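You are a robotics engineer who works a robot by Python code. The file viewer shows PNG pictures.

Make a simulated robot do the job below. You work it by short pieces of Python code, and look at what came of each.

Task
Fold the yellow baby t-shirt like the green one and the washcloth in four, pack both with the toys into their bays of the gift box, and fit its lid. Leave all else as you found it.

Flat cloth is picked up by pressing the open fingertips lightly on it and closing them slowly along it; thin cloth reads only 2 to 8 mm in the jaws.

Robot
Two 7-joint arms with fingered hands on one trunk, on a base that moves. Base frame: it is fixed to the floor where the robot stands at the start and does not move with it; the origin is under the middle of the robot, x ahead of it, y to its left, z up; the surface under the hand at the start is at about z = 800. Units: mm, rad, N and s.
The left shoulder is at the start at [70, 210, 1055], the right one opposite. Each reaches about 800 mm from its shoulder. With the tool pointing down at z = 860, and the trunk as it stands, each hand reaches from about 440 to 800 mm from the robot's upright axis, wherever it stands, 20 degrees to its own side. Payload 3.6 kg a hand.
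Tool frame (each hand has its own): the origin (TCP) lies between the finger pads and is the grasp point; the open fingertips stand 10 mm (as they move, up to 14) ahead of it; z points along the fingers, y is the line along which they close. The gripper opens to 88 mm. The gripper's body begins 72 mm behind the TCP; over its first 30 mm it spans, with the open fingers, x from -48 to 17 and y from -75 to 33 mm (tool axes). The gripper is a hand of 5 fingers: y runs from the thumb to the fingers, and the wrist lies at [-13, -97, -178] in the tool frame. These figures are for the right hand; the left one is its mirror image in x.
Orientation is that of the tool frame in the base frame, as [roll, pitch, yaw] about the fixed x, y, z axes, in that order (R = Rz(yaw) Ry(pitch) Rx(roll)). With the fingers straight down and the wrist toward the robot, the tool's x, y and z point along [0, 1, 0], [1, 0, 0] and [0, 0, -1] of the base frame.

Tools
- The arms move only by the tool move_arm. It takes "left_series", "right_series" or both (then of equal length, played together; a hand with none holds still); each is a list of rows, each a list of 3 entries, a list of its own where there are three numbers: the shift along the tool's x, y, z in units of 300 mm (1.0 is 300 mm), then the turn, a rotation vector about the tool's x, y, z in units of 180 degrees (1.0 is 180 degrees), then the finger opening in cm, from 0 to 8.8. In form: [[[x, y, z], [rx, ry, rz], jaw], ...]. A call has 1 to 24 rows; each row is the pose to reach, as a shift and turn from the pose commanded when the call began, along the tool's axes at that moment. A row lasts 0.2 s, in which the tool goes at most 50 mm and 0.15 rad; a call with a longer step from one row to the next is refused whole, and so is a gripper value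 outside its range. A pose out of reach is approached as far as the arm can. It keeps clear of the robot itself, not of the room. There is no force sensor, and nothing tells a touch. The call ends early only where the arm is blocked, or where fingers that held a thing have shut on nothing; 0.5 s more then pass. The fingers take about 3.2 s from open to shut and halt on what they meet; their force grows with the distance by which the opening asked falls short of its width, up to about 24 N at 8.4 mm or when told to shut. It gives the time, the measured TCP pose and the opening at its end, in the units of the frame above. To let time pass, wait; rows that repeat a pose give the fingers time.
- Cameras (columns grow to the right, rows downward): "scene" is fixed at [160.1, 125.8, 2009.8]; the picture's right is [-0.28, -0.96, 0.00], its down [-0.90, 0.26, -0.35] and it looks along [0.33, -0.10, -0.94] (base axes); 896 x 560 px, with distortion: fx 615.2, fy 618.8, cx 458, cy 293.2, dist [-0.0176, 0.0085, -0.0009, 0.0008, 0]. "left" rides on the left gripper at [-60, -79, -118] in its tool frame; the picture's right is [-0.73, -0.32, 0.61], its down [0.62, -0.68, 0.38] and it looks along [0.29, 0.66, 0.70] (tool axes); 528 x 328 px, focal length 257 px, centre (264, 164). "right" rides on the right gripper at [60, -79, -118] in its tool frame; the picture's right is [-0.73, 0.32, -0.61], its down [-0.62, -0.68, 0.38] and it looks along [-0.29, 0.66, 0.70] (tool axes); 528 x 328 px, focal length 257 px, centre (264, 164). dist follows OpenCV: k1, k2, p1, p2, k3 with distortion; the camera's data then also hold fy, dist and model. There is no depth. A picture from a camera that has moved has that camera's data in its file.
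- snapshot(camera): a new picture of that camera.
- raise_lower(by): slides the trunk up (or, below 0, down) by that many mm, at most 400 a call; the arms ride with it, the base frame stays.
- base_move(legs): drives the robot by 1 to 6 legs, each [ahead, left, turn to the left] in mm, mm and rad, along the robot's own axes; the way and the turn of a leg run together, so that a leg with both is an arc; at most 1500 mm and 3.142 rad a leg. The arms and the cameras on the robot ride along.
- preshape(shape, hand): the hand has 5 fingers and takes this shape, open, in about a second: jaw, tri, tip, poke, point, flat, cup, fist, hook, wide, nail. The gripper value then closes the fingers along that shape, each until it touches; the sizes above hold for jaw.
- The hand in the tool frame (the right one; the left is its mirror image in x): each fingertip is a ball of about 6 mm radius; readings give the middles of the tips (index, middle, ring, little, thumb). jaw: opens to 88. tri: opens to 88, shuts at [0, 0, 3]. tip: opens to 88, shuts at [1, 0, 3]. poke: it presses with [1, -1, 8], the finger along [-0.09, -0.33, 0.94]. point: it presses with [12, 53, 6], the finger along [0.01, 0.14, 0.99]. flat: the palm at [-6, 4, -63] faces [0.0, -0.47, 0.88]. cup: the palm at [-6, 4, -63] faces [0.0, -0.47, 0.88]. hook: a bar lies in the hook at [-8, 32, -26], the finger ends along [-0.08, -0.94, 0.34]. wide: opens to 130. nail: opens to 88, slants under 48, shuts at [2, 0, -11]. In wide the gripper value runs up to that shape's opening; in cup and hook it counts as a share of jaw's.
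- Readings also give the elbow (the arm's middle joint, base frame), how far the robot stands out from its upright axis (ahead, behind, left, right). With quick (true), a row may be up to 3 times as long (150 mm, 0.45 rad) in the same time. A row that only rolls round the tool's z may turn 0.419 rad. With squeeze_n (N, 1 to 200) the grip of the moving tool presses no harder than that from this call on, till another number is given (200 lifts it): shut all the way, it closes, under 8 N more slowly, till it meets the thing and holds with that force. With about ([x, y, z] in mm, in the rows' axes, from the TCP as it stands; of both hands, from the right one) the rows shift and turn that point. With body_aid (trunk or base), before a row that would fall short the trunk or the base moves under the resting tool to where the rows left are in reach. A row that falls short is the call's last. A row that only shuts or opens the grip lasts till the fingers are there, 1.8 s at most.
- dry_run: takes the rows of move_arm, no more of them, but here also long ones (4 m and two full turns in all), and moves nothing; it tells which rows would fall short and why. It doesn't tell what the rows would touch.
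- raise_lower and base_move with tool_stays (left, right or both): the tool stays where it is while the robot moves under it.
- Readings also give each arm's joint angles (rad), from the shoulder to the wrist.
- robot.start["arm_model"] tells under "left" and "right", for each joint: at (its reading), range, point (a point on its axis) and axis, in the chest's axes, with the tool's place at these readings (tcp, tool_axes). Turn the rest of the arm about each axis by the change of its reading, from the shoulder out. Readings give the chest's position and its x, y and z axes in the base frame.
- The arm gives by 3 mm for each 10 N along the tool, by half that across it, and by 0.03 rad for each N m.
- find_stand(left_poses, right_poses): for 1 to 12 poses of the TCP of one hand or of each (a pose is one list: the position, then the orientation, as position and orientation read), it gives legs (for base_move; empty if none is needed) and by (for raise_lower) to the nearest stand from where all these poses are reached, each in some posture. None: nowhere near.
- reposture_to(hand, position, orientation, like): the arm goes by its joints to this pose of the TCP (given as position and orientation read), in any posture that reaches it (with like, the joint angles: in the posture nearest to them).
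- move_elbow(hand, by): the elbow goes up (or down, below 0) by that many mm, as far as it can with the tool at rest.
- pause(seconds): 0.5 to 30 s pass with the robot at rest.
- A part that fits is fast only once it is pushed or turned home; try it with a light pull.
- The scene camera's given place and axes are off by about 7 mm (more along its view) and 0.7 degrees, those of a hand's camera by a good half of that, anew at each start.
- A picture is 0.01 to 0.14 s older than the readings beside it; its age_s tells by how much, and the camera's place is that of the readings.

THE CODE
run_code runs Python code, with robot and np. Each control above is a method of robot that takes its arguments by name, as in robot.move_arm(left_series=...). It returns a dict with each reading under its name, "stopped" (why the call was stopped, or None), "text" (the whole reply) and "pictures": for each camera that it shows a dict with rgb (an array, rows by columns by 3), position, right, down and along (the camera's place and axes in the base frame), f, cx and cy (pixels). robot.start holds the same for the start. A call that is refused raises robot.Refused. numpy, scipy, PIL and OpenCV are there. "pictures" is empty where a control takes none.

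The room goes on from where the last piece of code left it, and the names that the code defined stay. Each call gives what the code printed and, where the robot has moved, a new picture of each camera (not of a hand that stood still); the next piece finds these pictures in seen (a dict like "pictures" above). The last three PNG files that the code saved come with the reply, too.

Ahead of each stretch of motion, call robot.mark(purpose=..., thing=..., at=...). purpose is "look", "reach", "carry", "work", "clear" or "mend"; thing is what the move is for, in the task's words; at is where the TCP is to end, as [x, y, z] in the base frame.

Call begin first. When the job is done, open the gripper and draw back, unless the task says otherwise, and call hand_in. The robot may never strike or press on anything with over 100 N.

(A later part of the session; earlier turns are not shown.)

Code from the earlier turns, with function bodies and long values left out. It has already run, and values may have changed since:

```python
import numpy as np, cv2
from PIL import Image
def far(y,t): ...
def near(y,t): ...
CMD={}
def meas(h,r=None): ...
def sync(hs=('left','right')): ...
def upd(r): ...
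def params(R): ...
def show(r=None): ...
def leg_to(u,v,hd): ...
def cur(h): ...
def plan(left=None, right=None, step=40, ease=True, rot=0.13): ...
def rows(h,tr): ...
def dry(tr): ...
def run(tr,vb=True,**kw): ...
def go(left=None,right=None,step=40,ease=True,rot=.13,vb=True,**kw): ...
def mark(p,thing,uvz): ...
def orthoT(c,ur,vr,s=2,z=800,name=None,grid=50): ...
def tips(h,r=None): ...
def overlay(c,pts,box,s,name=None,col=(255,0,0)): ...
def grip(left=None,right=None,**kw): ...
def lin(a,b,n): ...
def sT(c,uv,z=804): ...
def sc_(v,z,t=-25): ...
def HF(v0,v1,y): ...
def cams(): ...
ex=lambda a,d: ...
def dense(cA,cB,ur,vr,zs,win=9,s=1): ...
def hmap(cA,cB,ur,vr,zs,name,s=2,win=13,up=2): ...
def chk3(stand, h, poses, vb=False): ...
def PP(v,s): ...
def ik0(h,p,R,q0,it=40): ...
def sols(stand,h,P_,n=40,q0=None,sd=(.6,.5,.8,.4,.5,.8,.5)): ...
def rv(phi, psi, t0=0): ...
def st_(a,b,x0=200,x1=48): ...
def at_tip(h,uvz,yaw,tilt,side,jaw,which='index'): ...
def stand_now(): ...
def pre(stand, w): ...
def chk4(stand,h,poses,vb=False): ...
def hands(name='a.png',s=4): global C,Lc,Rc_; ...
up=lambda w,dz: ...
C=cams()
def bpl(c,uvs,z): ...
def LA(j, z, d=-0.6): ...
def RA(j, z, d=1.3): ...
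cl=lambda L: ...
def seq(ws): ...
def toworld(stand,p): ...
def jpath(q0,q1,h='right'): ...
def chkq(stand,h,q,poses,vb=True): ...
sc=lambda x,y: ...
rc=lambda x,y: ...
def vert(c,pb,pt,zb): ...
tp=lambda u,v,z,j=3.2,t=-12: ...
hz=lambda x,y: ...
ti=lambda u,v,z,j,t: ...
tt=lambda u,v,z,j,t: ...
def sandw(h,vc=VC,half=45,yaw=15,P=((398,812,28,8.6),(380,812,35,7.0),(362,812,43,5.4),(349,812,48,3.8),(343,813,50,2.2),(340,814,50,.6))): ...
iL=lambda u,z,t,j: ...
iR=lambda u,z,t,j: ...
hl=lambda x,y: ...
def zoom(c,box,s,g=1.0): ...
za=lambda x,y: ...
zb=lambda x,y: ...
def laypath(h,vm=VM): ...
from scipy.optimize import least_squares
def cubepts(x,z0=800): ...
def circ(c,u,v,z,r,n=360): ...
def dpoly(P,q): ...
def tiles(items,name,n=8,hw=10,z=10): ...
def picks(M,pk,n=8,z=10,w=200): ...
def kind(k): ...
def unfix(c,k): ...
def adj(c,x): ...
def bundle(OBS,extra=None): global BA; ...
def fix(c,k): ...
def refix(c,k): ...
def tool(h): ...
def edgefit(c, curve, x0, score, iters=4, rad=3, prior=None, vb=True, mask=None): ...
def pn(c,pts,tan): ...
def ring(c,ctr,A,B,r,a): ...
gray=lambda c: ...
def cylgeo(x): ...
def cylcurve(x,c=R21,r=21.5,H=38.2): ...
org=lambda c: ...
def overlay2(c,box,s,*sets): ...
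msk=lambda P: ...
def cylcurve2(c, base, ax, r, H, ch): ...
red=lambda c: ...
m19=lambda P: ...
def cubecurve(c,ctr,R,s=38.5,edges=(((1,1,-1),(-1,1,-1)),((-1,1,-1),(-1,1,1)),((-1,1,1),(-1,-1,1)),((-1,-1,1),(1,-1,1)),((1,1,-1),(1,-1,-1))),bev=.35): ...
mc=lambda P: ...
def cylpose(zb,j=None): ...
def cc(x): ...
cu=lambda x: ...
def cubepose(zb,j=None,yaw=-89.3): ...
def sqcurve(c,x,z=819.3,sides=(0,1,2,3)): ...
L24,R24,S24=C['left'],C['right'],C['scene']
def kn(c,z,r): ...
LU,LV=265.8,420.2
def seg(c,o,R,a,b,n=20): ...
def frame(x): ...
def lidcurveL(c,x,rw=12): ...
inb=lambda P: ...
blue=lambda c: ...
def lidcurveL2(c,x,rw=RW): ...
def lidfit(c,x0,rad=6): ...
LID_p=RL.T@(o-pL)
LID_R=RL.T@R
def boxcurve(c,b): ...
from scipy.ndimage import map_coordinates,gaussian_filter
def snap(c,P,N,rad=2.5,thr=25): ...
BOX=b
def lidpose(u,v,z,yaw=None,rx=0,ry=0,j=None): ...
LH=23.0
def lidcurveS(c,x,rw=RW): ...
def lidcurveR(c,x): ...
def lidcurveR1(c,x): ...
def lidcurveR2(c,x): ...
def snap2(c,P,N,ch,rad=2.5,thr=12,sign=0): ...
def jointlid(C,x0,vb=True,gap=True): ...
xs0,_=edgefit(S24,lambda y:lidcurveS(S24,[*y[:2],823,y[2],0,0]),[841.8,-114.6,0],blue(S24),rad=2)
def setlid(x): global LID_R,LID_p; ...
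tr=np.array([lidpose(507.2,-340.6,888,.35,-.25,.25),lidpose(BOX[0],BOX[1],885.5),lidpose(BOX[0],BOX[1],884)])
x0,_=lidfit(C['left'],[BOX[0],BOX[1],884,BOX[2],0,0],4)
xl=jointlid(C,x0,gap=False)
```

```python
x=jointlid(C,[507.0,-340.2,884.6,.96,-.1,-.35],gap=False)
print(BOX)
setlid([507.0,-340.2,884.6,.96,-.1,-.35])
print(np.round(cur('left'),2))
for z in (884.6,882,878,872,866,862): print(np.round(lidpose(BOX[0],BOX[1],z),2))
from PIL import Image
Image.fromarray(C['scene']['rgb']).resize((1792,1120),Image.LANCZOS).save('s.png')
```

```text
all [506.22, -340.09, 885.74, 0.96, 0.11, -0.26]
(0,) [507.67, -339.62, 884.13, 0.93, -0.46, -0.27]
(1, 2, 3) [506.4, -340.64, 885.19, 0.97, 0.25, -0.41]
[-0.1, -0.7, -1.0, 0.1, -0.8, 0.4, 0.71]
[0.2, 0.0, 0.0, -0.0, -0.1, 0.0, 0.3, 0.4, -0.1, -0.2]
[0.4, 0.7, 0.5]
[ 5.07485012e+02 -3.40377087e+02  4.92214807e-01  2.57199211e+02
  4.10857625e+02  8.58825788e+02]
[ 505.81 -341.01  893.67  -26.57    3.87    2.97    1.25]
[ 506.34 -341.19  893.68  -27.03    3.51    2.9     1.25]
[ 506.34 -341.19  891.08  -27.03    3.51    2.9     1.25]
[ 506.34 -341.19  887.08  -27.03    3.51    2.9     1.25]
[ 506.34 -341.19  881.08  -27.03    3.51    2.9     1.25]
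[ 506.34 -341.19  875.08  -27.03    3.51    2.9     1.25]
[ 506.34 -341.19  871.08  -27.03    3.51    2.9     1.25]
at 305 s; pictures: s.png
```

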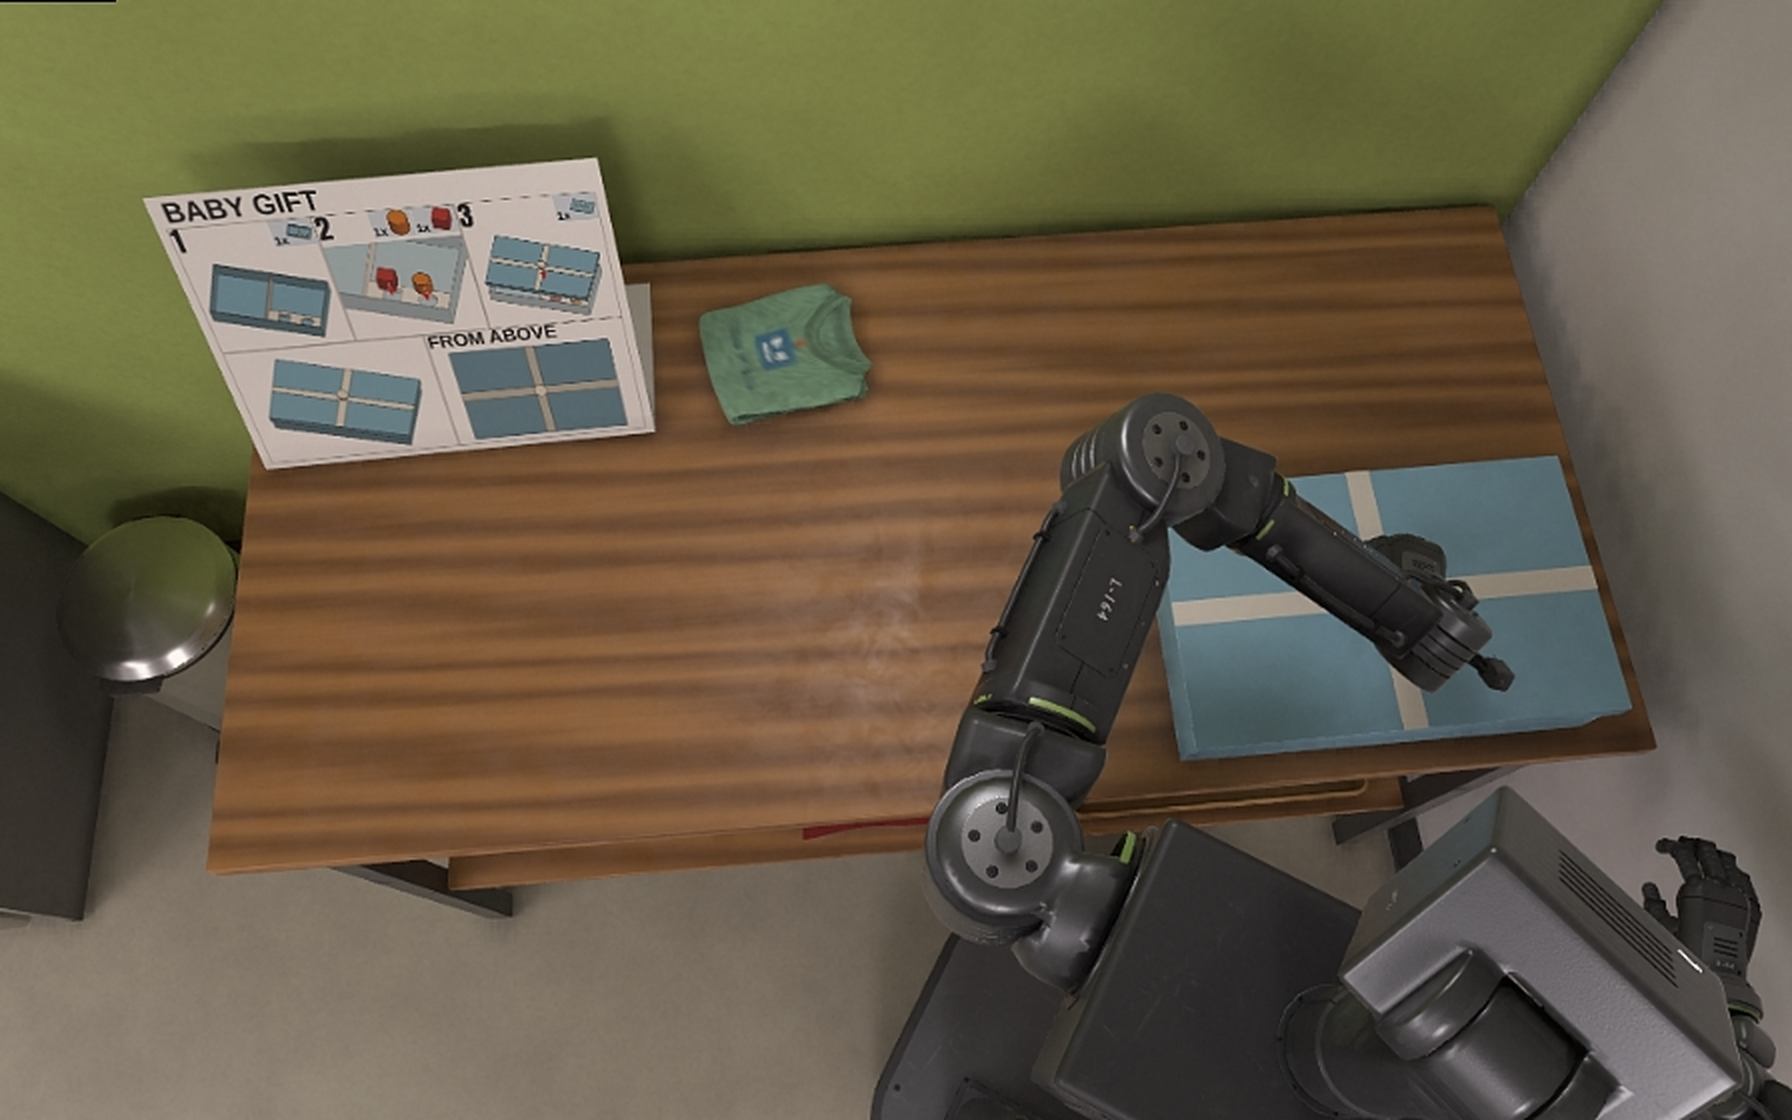

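```python
mark('carry','lid of the gift box',lidpose(BOX[0],BOX[1],862))
C0=C
run({'left':np.array([lidpose(BOX[0],BOX[1],z) for z in (884.4,883.6,882,880,878,876)])})
hands('h0.png')
x=jointlid(C,[507.5,-340.4,876,.5,0,0],gap=False)
Image.fromarray(np.vstack([zoom(C0['right'],(0,0,264,164),5,.8),zoom(C['right'],(0,0,264,164),5,.8)])).save('r.png')
```

```text
left uvz [ 506.6 -341.3  886. ] ang [-26.9   3.8   3. ] open 18.9 dev [ 0.3 -0.1  0.9] q [ 1.5   0.18 -2.    1.67  0.71 -1.32  1.86] elb [ 514.  -42. 1182.]
right uvz [ 227.6 -534.   887.8] ang [-18.6  37.9   0.1] open 30.4 dev [-0.3 -0.1  0. ] q [ 0.63  1.59 -1.68  2.17 -1.3  -0.8   2.48] elb [-134. -532. 1195.]
t 306.1 stop None base [ 68. -49.] -31.6 chest z 1215.8
all [507.32, -340.14, 877.7, 0.54, 0.23, -0.2]
(0,) [508.94, -339.63, 876.02, 0.56, -0.32, -0.19]
(1, 2, 3) [507.57, -340.79, 876.86, 0.53, 0.3, -0.36]
[-0.01, -0.99, -1.18, 0.1, -0.79, 0.3, 0.69]
[0.15, -0.0, 0.01, 0.01, -0.11, -0.01, 0.31, 0.31, -0.11, -0.01]
[0.29, 0.62, 0.59]
at 306 s; pictures: scene, left, h0.png, r.png
```

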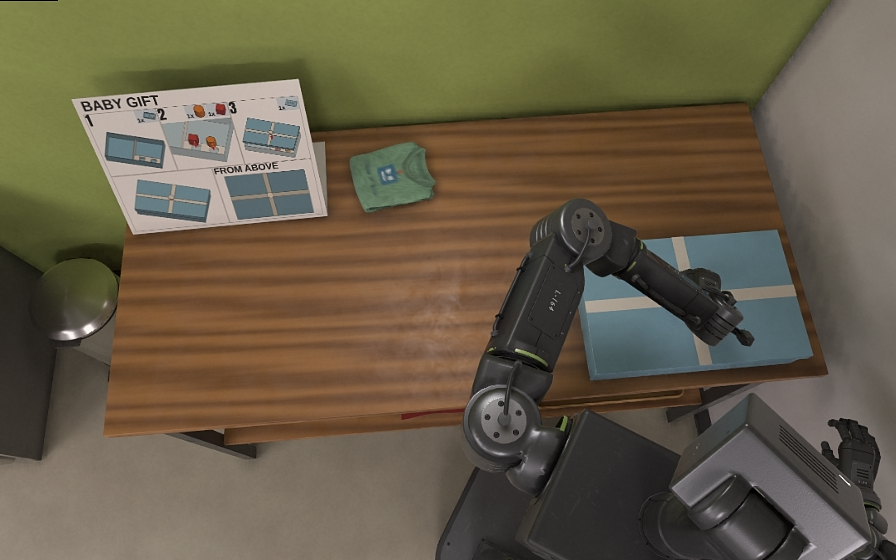

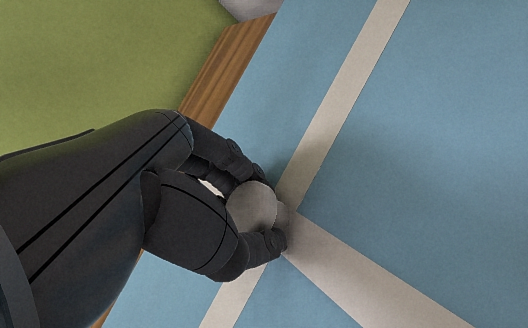

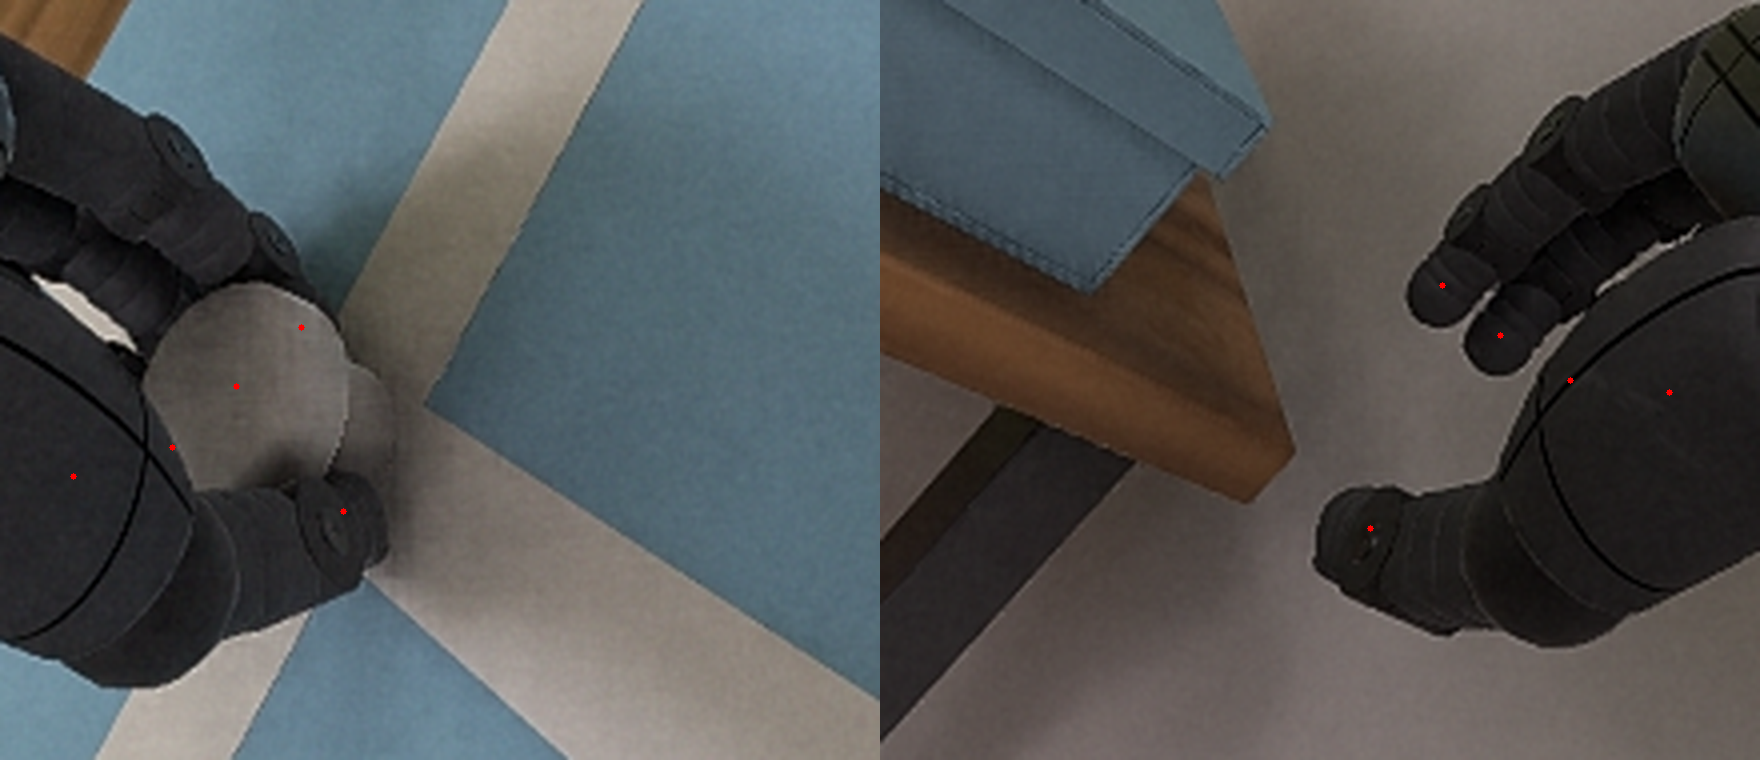

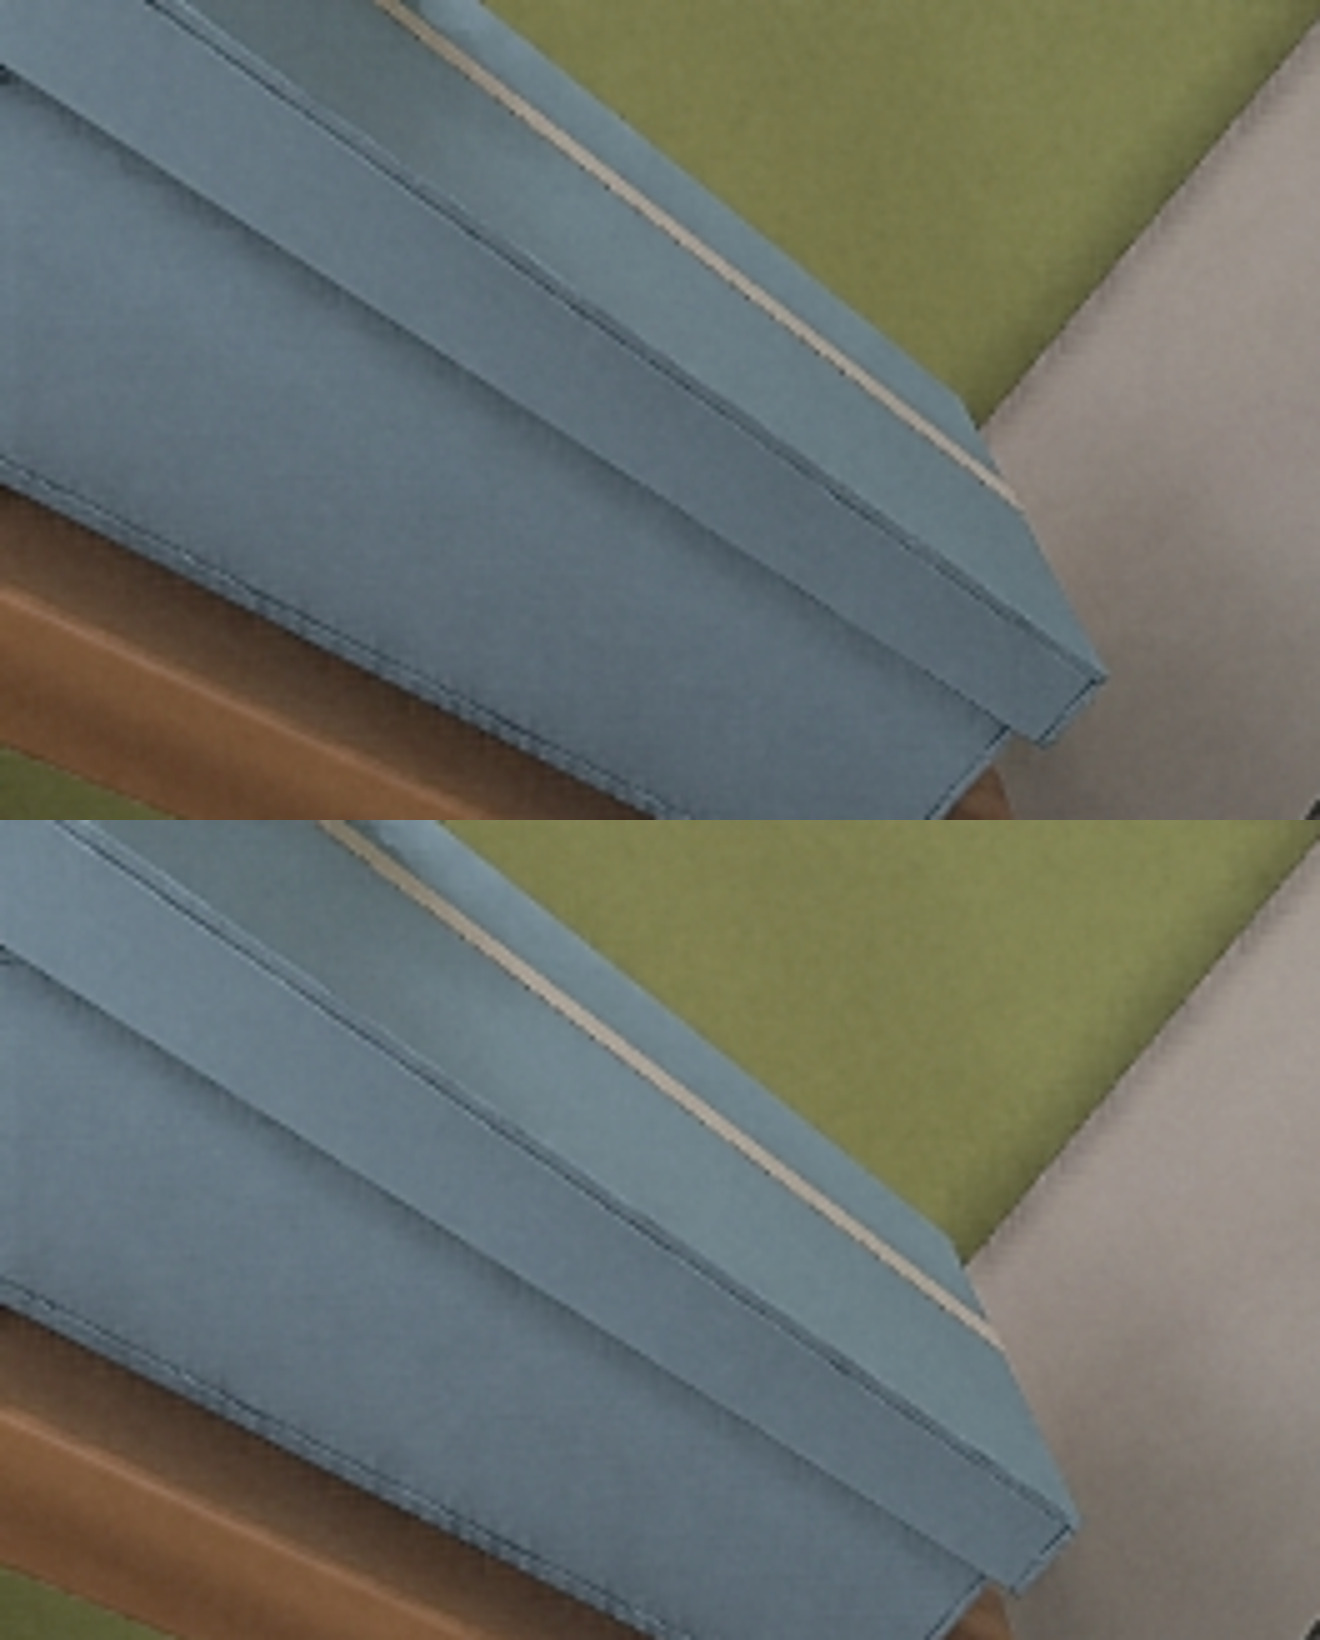

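```python
mark('work','lid of the gift box (press home)',lidpose(BOX[0],BOX[1],859))
C1=C
run({'left':np.array([lidpose(BOX[0],BOX[1],z) for z in (873.5,870,866.5,863.5,861,859)])})
hands('h0.png')
x=jointlid(C,[507.5,-340.4,863,.5,0,0],gap=False)
Image.fromarray(np.vstack([zoom(C1['right'],(0,0,264,184),5,.8),zoom(C['right'],(0,0,264,184),5,.8)])).save('r.png')
```

```text
left uvz [ 505.9 -341.2  872.8] ang [-26.9   3.6   2.9] open 19.2 dev [-0.5 -0.   4.7] q [ 1.47  0.17 -2.    1.64  0.69 -1.3   1.85] elb [ 512.  -44. 1172.]
right uvz [ 227.  -533.5  888.1] ang [-18.5  38.    0. ] open 30.4 dev [-0.9  0.5  0.3] q [ 0.63  1.59 -1.68  2.17 -1.3  -0.8   2.48] elb [-134. -532. 1195.]
t 307.7 stop None base [ 68. -49.] -31.6 chest z 1216.0
all [506.77, -340.29, 864.36, 0.91, 0.43, 0.27]
(0,) [508.11, -339.86, 862.95, 0.95, -0.04, 0.26]
(1, 2, 3) [507.0, -340.94, 863.53, 0.91, 0.54, 0.11]
[-0.2, -1.0, -1.0, 0.1, -0.7, 0.3, 0.5]
[0.1, -0.01, 0.1, -0.0, -0.1, -0.0, 0.35, 0.4, -0.2, -0.1]
[0.5, 0.61, 0.6]
at 308 s; pictures: scene, left, h0.png, r.png
```

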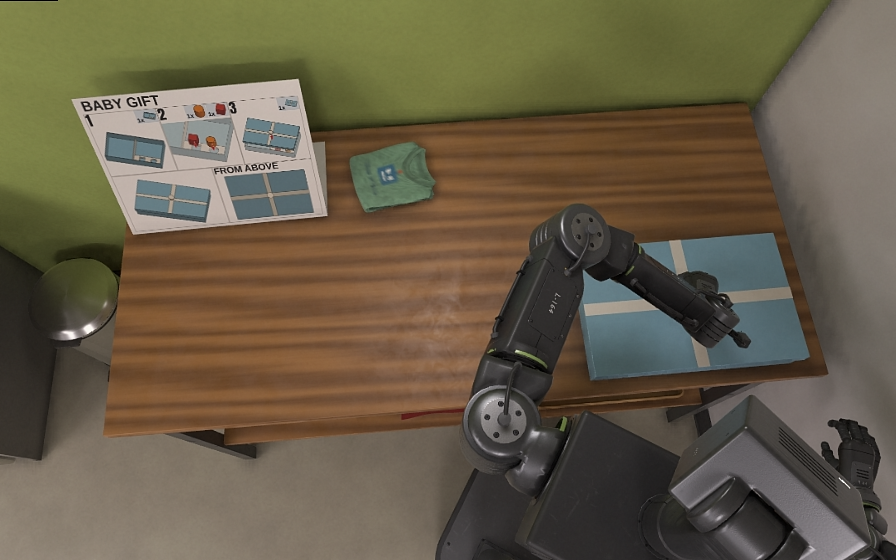

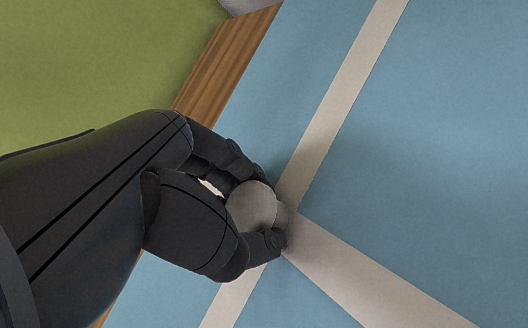

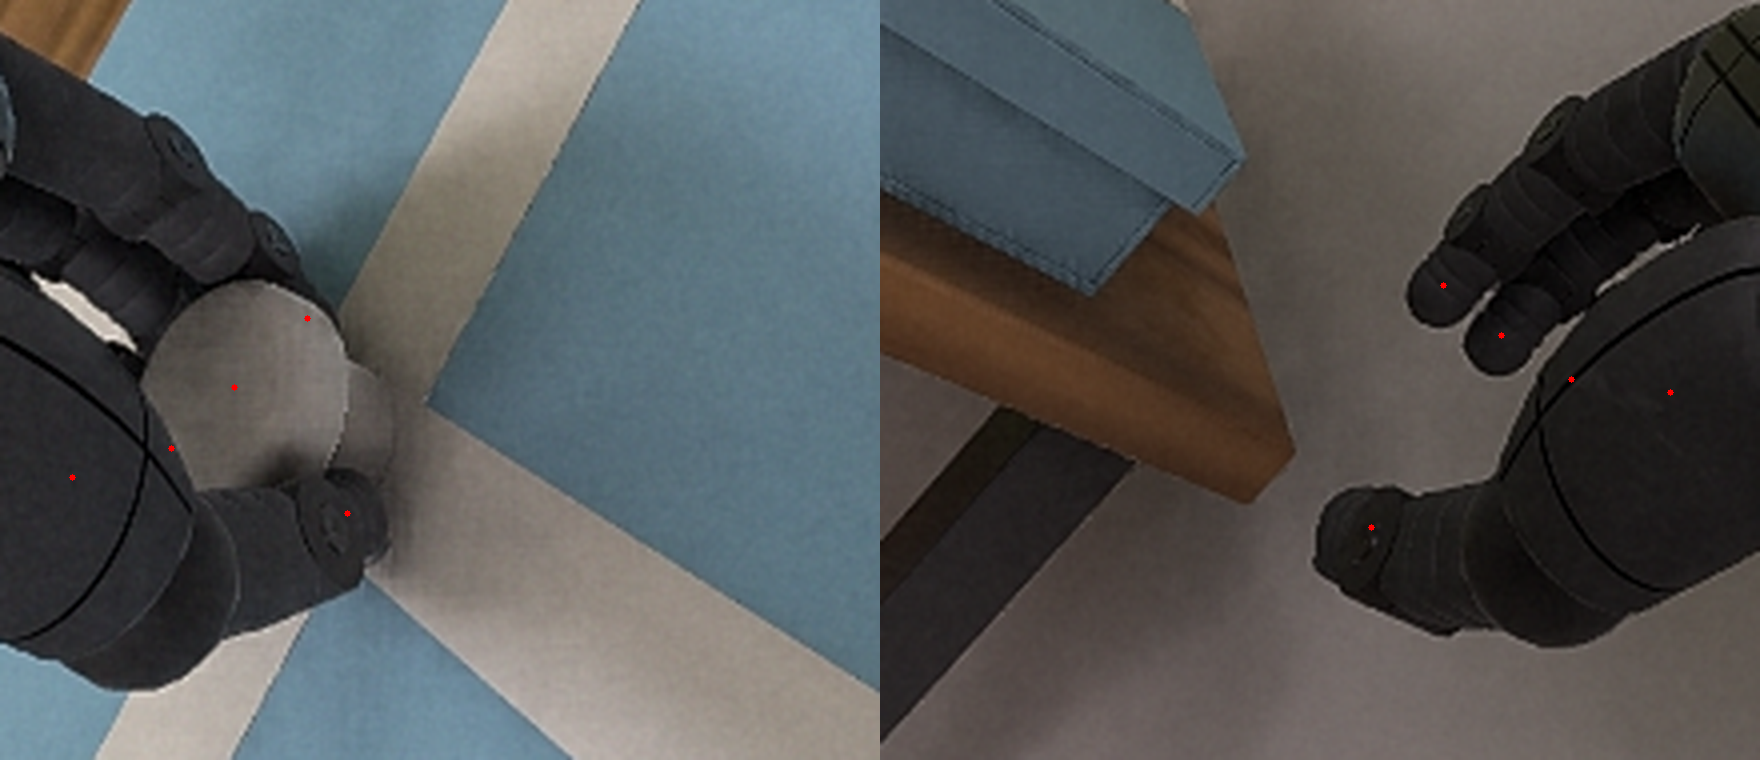

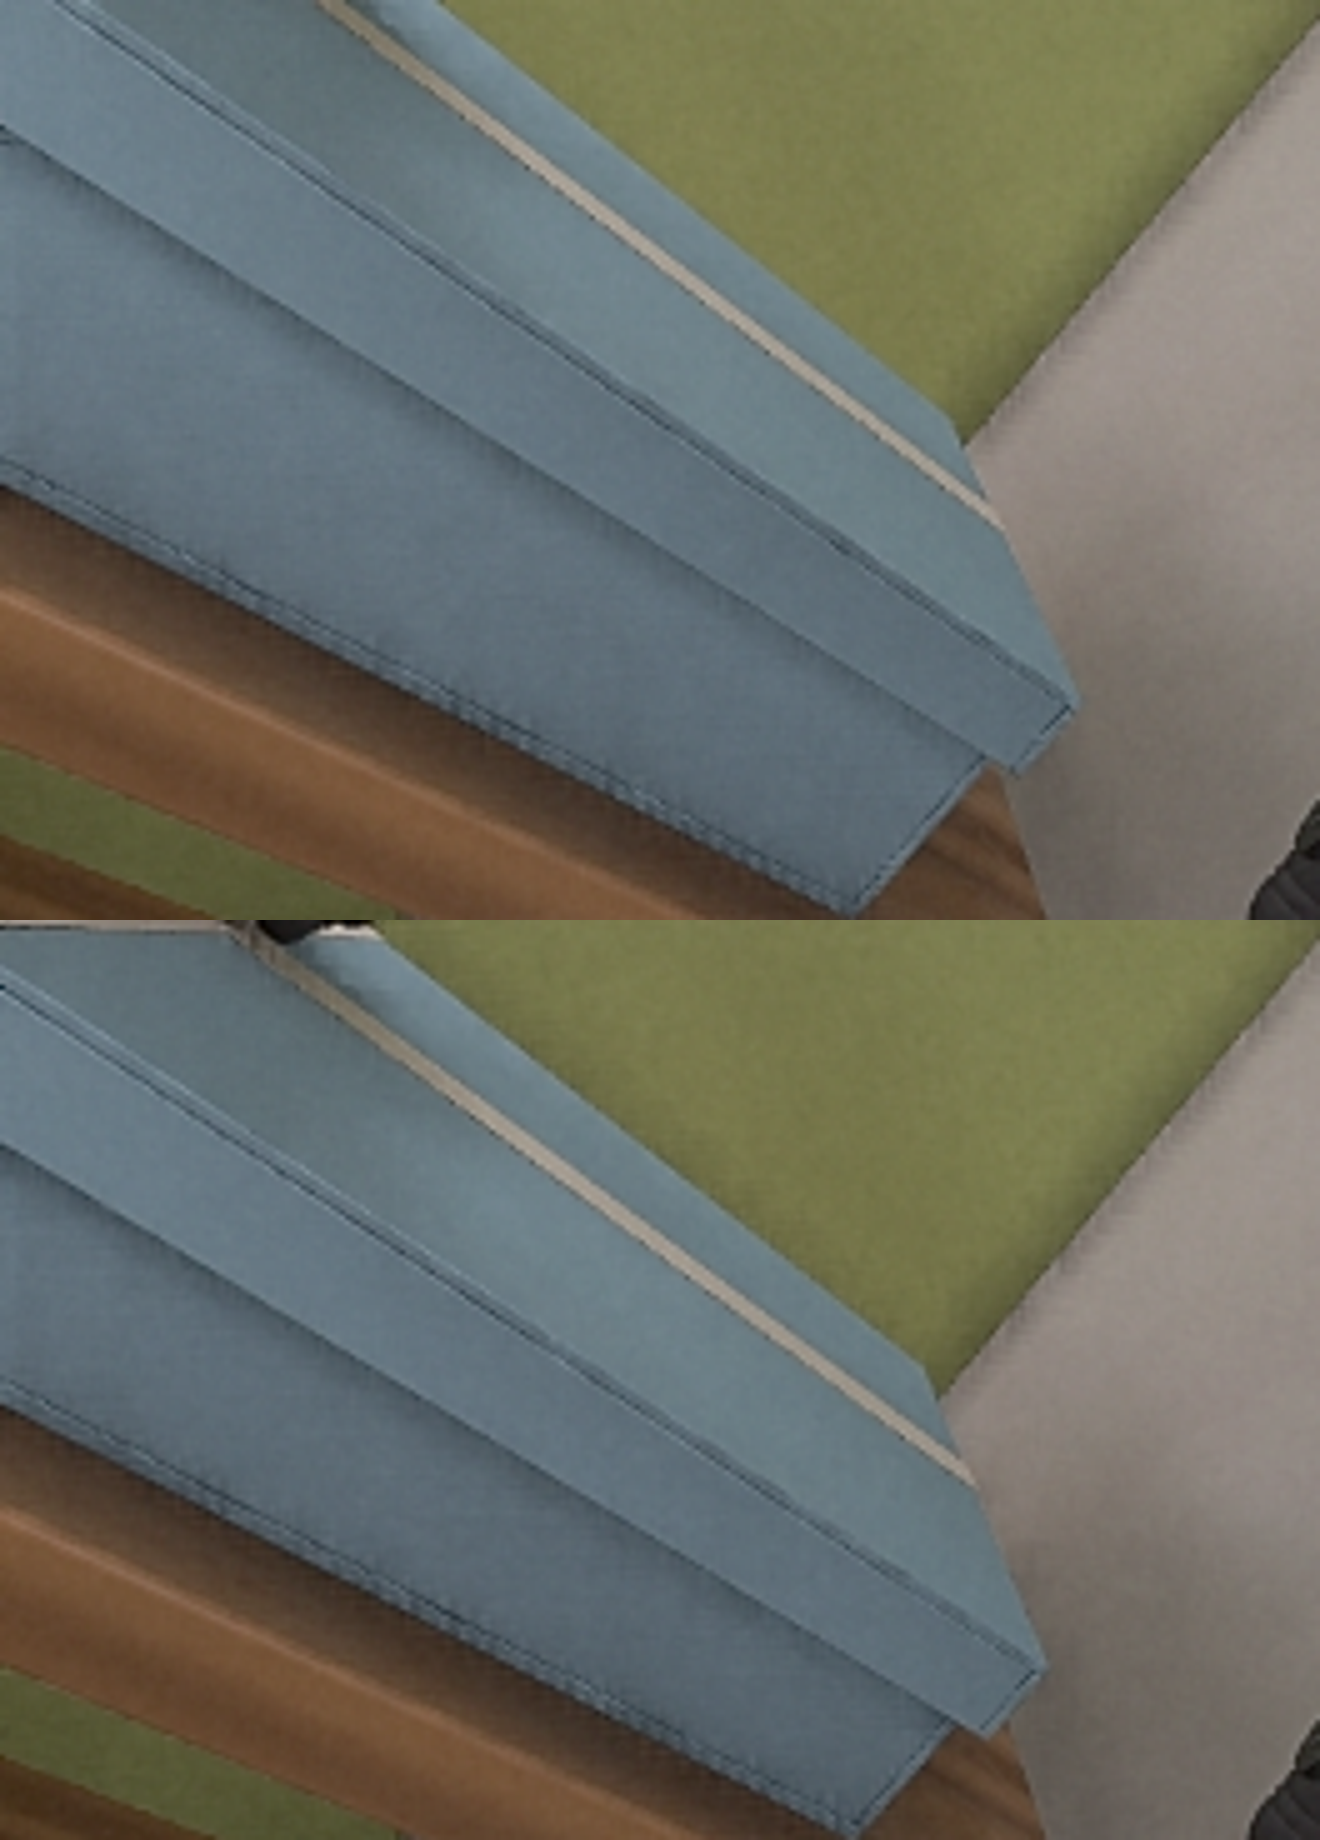

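```python
C2=C
mark('work','lid of the gift box (press home)',lidpose(BOX[0],BOX[1],853.5))
run({'left':np.array([lidpose(BOX[0],BOX[1],z) for z in (857,855,853.5)])})
hands('h0.png')
x=jointlid(C,[507.3,-340.4,863,.9,0.3,0.1],gap=False)
Image.fromarray(np.vstack([zoom(C2['right'],(0,0,264,184),5,.8),zoom(C['right'],(0,0,264,184),5,.8)])).save('r.png')
```

```text
left uvz [ 504.8 -341.3  872.1] ang [-26.9   3.5   2.8] open 19.5 dev [-1.6 -0.1  9.5] q [ 1.46  0.17 -2.    1.63  0.69 -1.3   1.85] elb [ 511.  -44. 1171.]
right uvz [ 226.3 -533.1  888.4] ang [-18.5  38.    0. ] open 30.4 dev [-1.6  0.9  0.6] q [ 0.63  1.59 -1.68  2.16 -1.3  -0.79  2.48] elb [-134. -532. 1195.]
t 308.8 stop None base [ 68. -49.] -31.6 chest z 1216.0
all [506.71, -340.34, 864.49, 0.89, 0.41, 0.28]
(0,) [508.02, -339.92, 863.04, 0.86, -0.16, 0.27]
(1, 2, 3) [507.05, -341.1, 863.49, 0.89, 0.53, 0.11]
[-0.12, -1.01, -0.91, 0.09, -0.8, 0.5, 0.79]
[0.1, 0.0, 0.1, -0.05, -0.1, -0.01, 0.3, 0.4, -0.11, -0.11]
[0.2, 0.79, 0.59]
at 309 s; pictures: scene, h0.png, r.png
```

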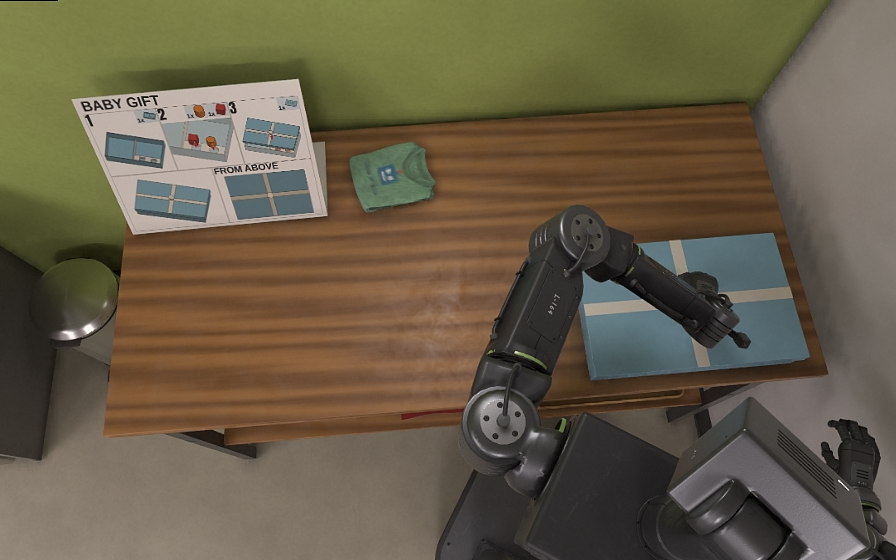

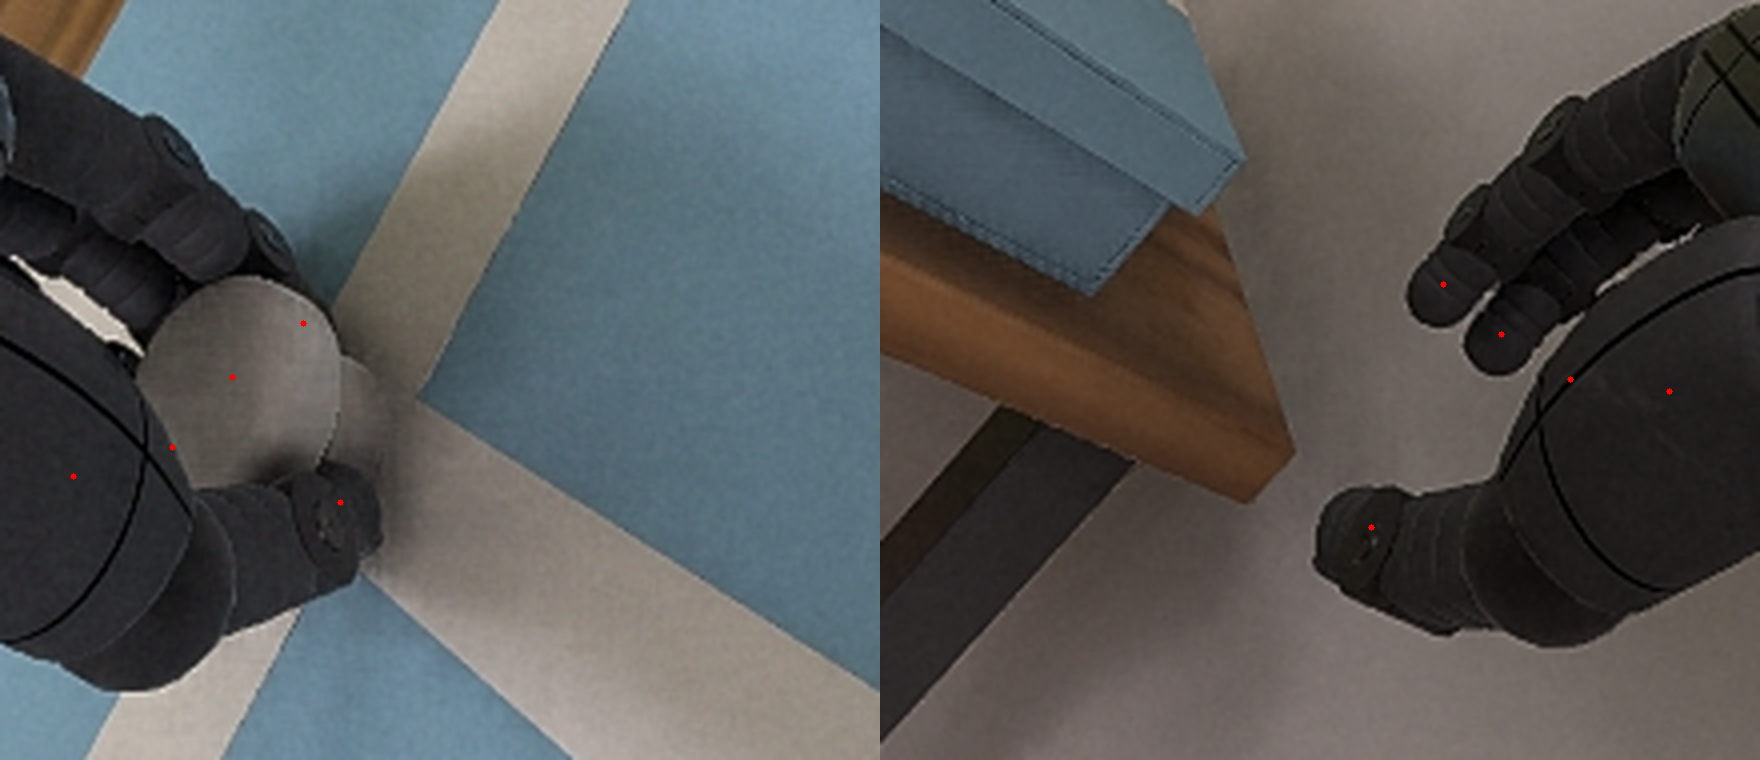

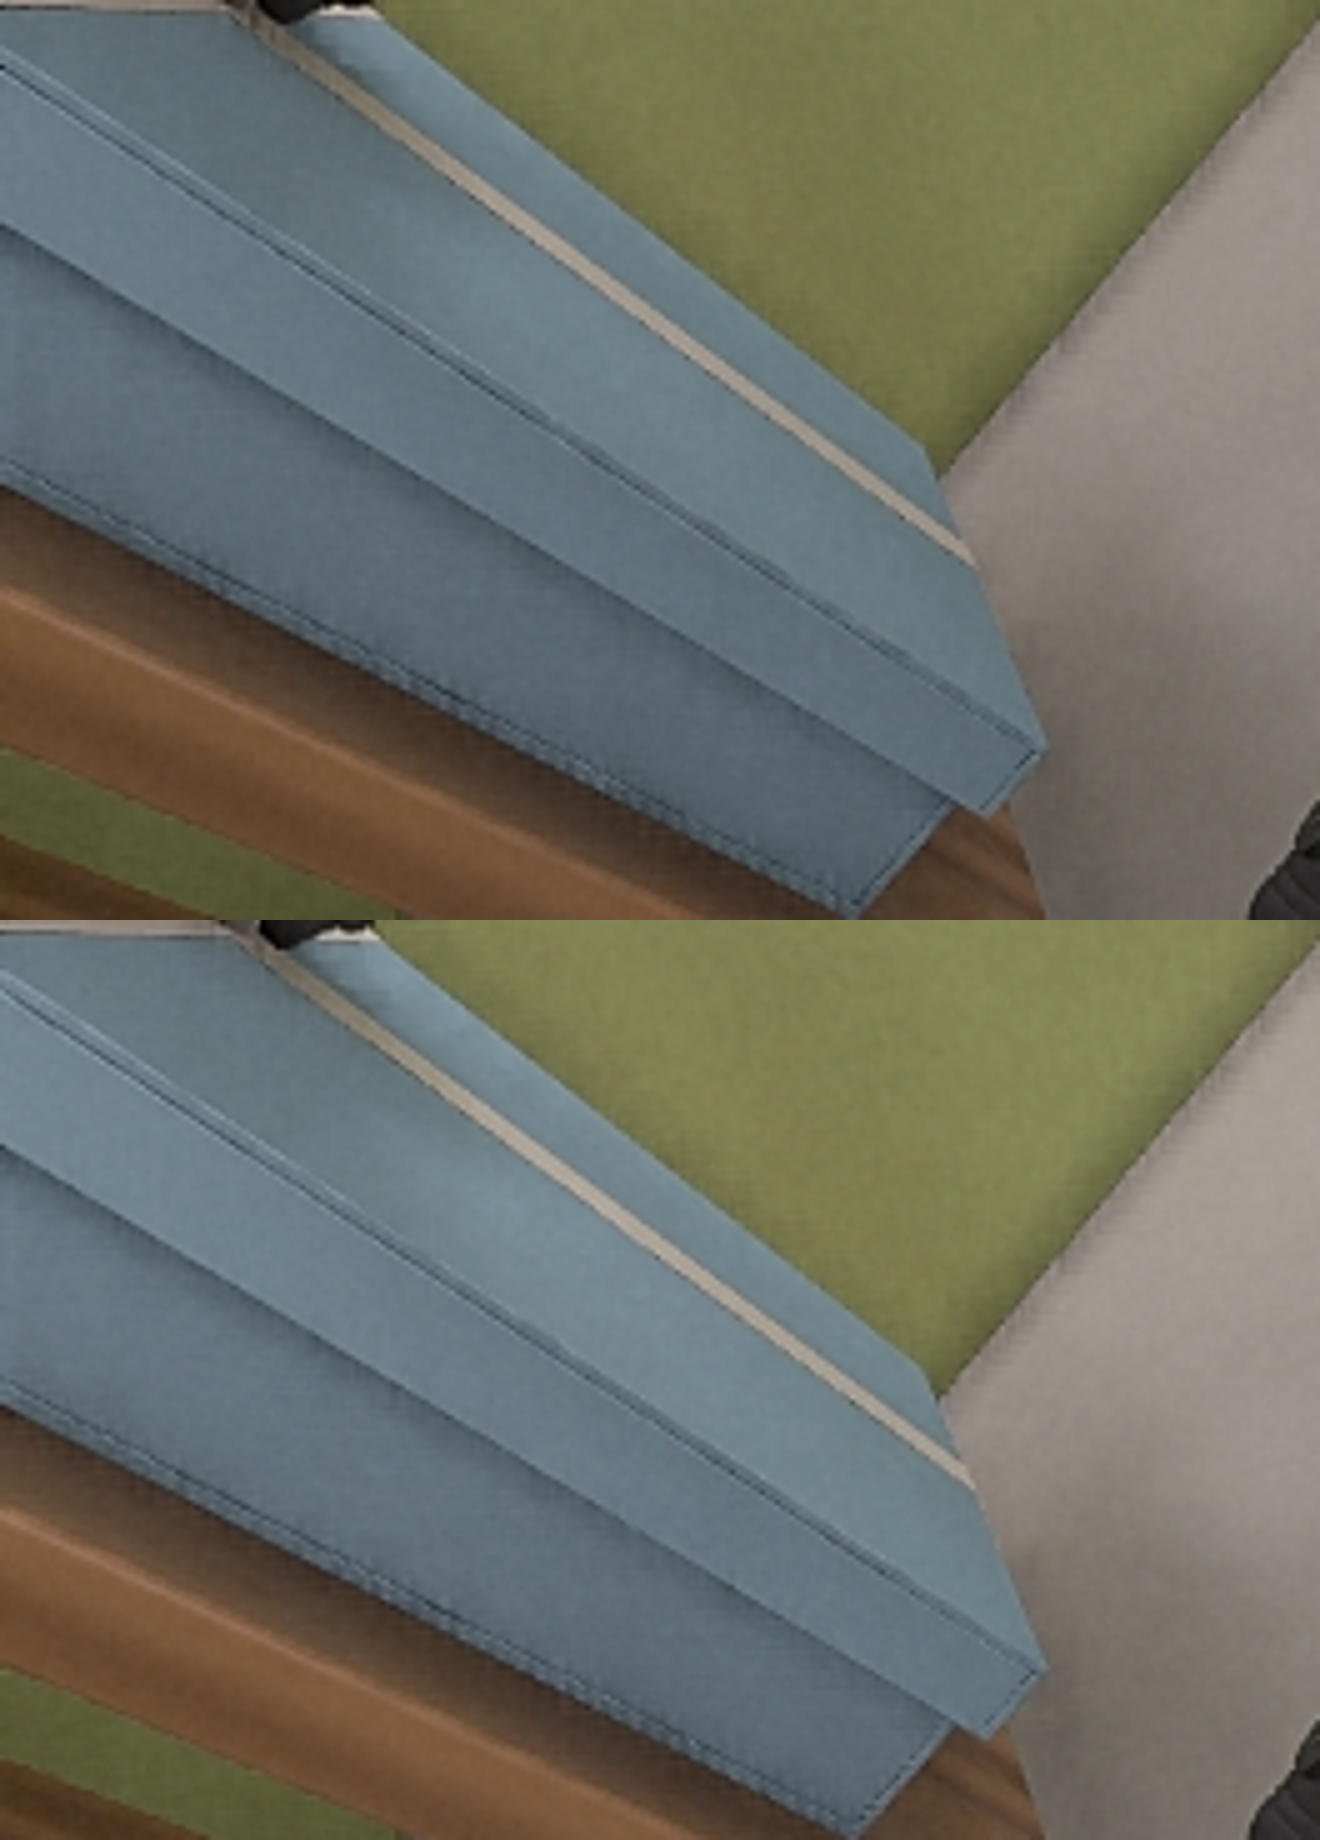

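```python
C3=C
mark('work','lid of the gift box (light pull to check the fit)',lidpose(BOX[0],BOX[1],866.5))
run({'left':np.array([lidpose(BOX[0],BOX[1],z) for z in (858,862.5,865,866.5)])})
hands('h0.png')
x=jointlid(C,[507.3,-340.4,865,.9,0.3,0.1],gap=False)
Image.fromarray(np.vstack([zoom(C3['right'],(0,0,264,200),5,.8),zoom(C['right'],(0,0,264,200),5,.8)])).save('r.png')
```

```text
left uvz [ 506.1 -341.3  876.1] ang [-26.9   3.7   3. ] open 19.2 dev [-0.3 -0.1  0.5] q [ 1.48  0.17 -2.01  1.65  0.69 -1.3   1.86] elb [ 512.  -44. 1177.]
right uvz [ 227.5 -534.1  888.1] ang [-18.6  37.9   0.1] open 30.4 dev [-0.4 -0.1  0.3] q [ 0.63  1.59 -1.68  2.17 -1.3  -0.8   2.48] elb [-134. -532. 1196.]
t 310.0 stop None base [ 68. -49.] -31.6 chest z 1216.7
all [508.09, -340.6, 867.81, 0.85, 0.51, 0.49]
(0,) [509.51, -340.23, 866.37, 0.82, -0.09, 0.59]
(1, 2, 3) [508.26, -341.1, 867.21, 0.83, 0.6, 0.42]
[-0.19, -1.01, -1.11, 0.1, -0.7, 0.25, 0.66]
[0.11, -0.09, 0.09, -0.01, -0.11, -0.01, 0.29, 0.29, -0.16, -0.11]
[0.3, 0.39, 0.51]
at 310 s; pictures: scene, left, h0.png, r.png
```

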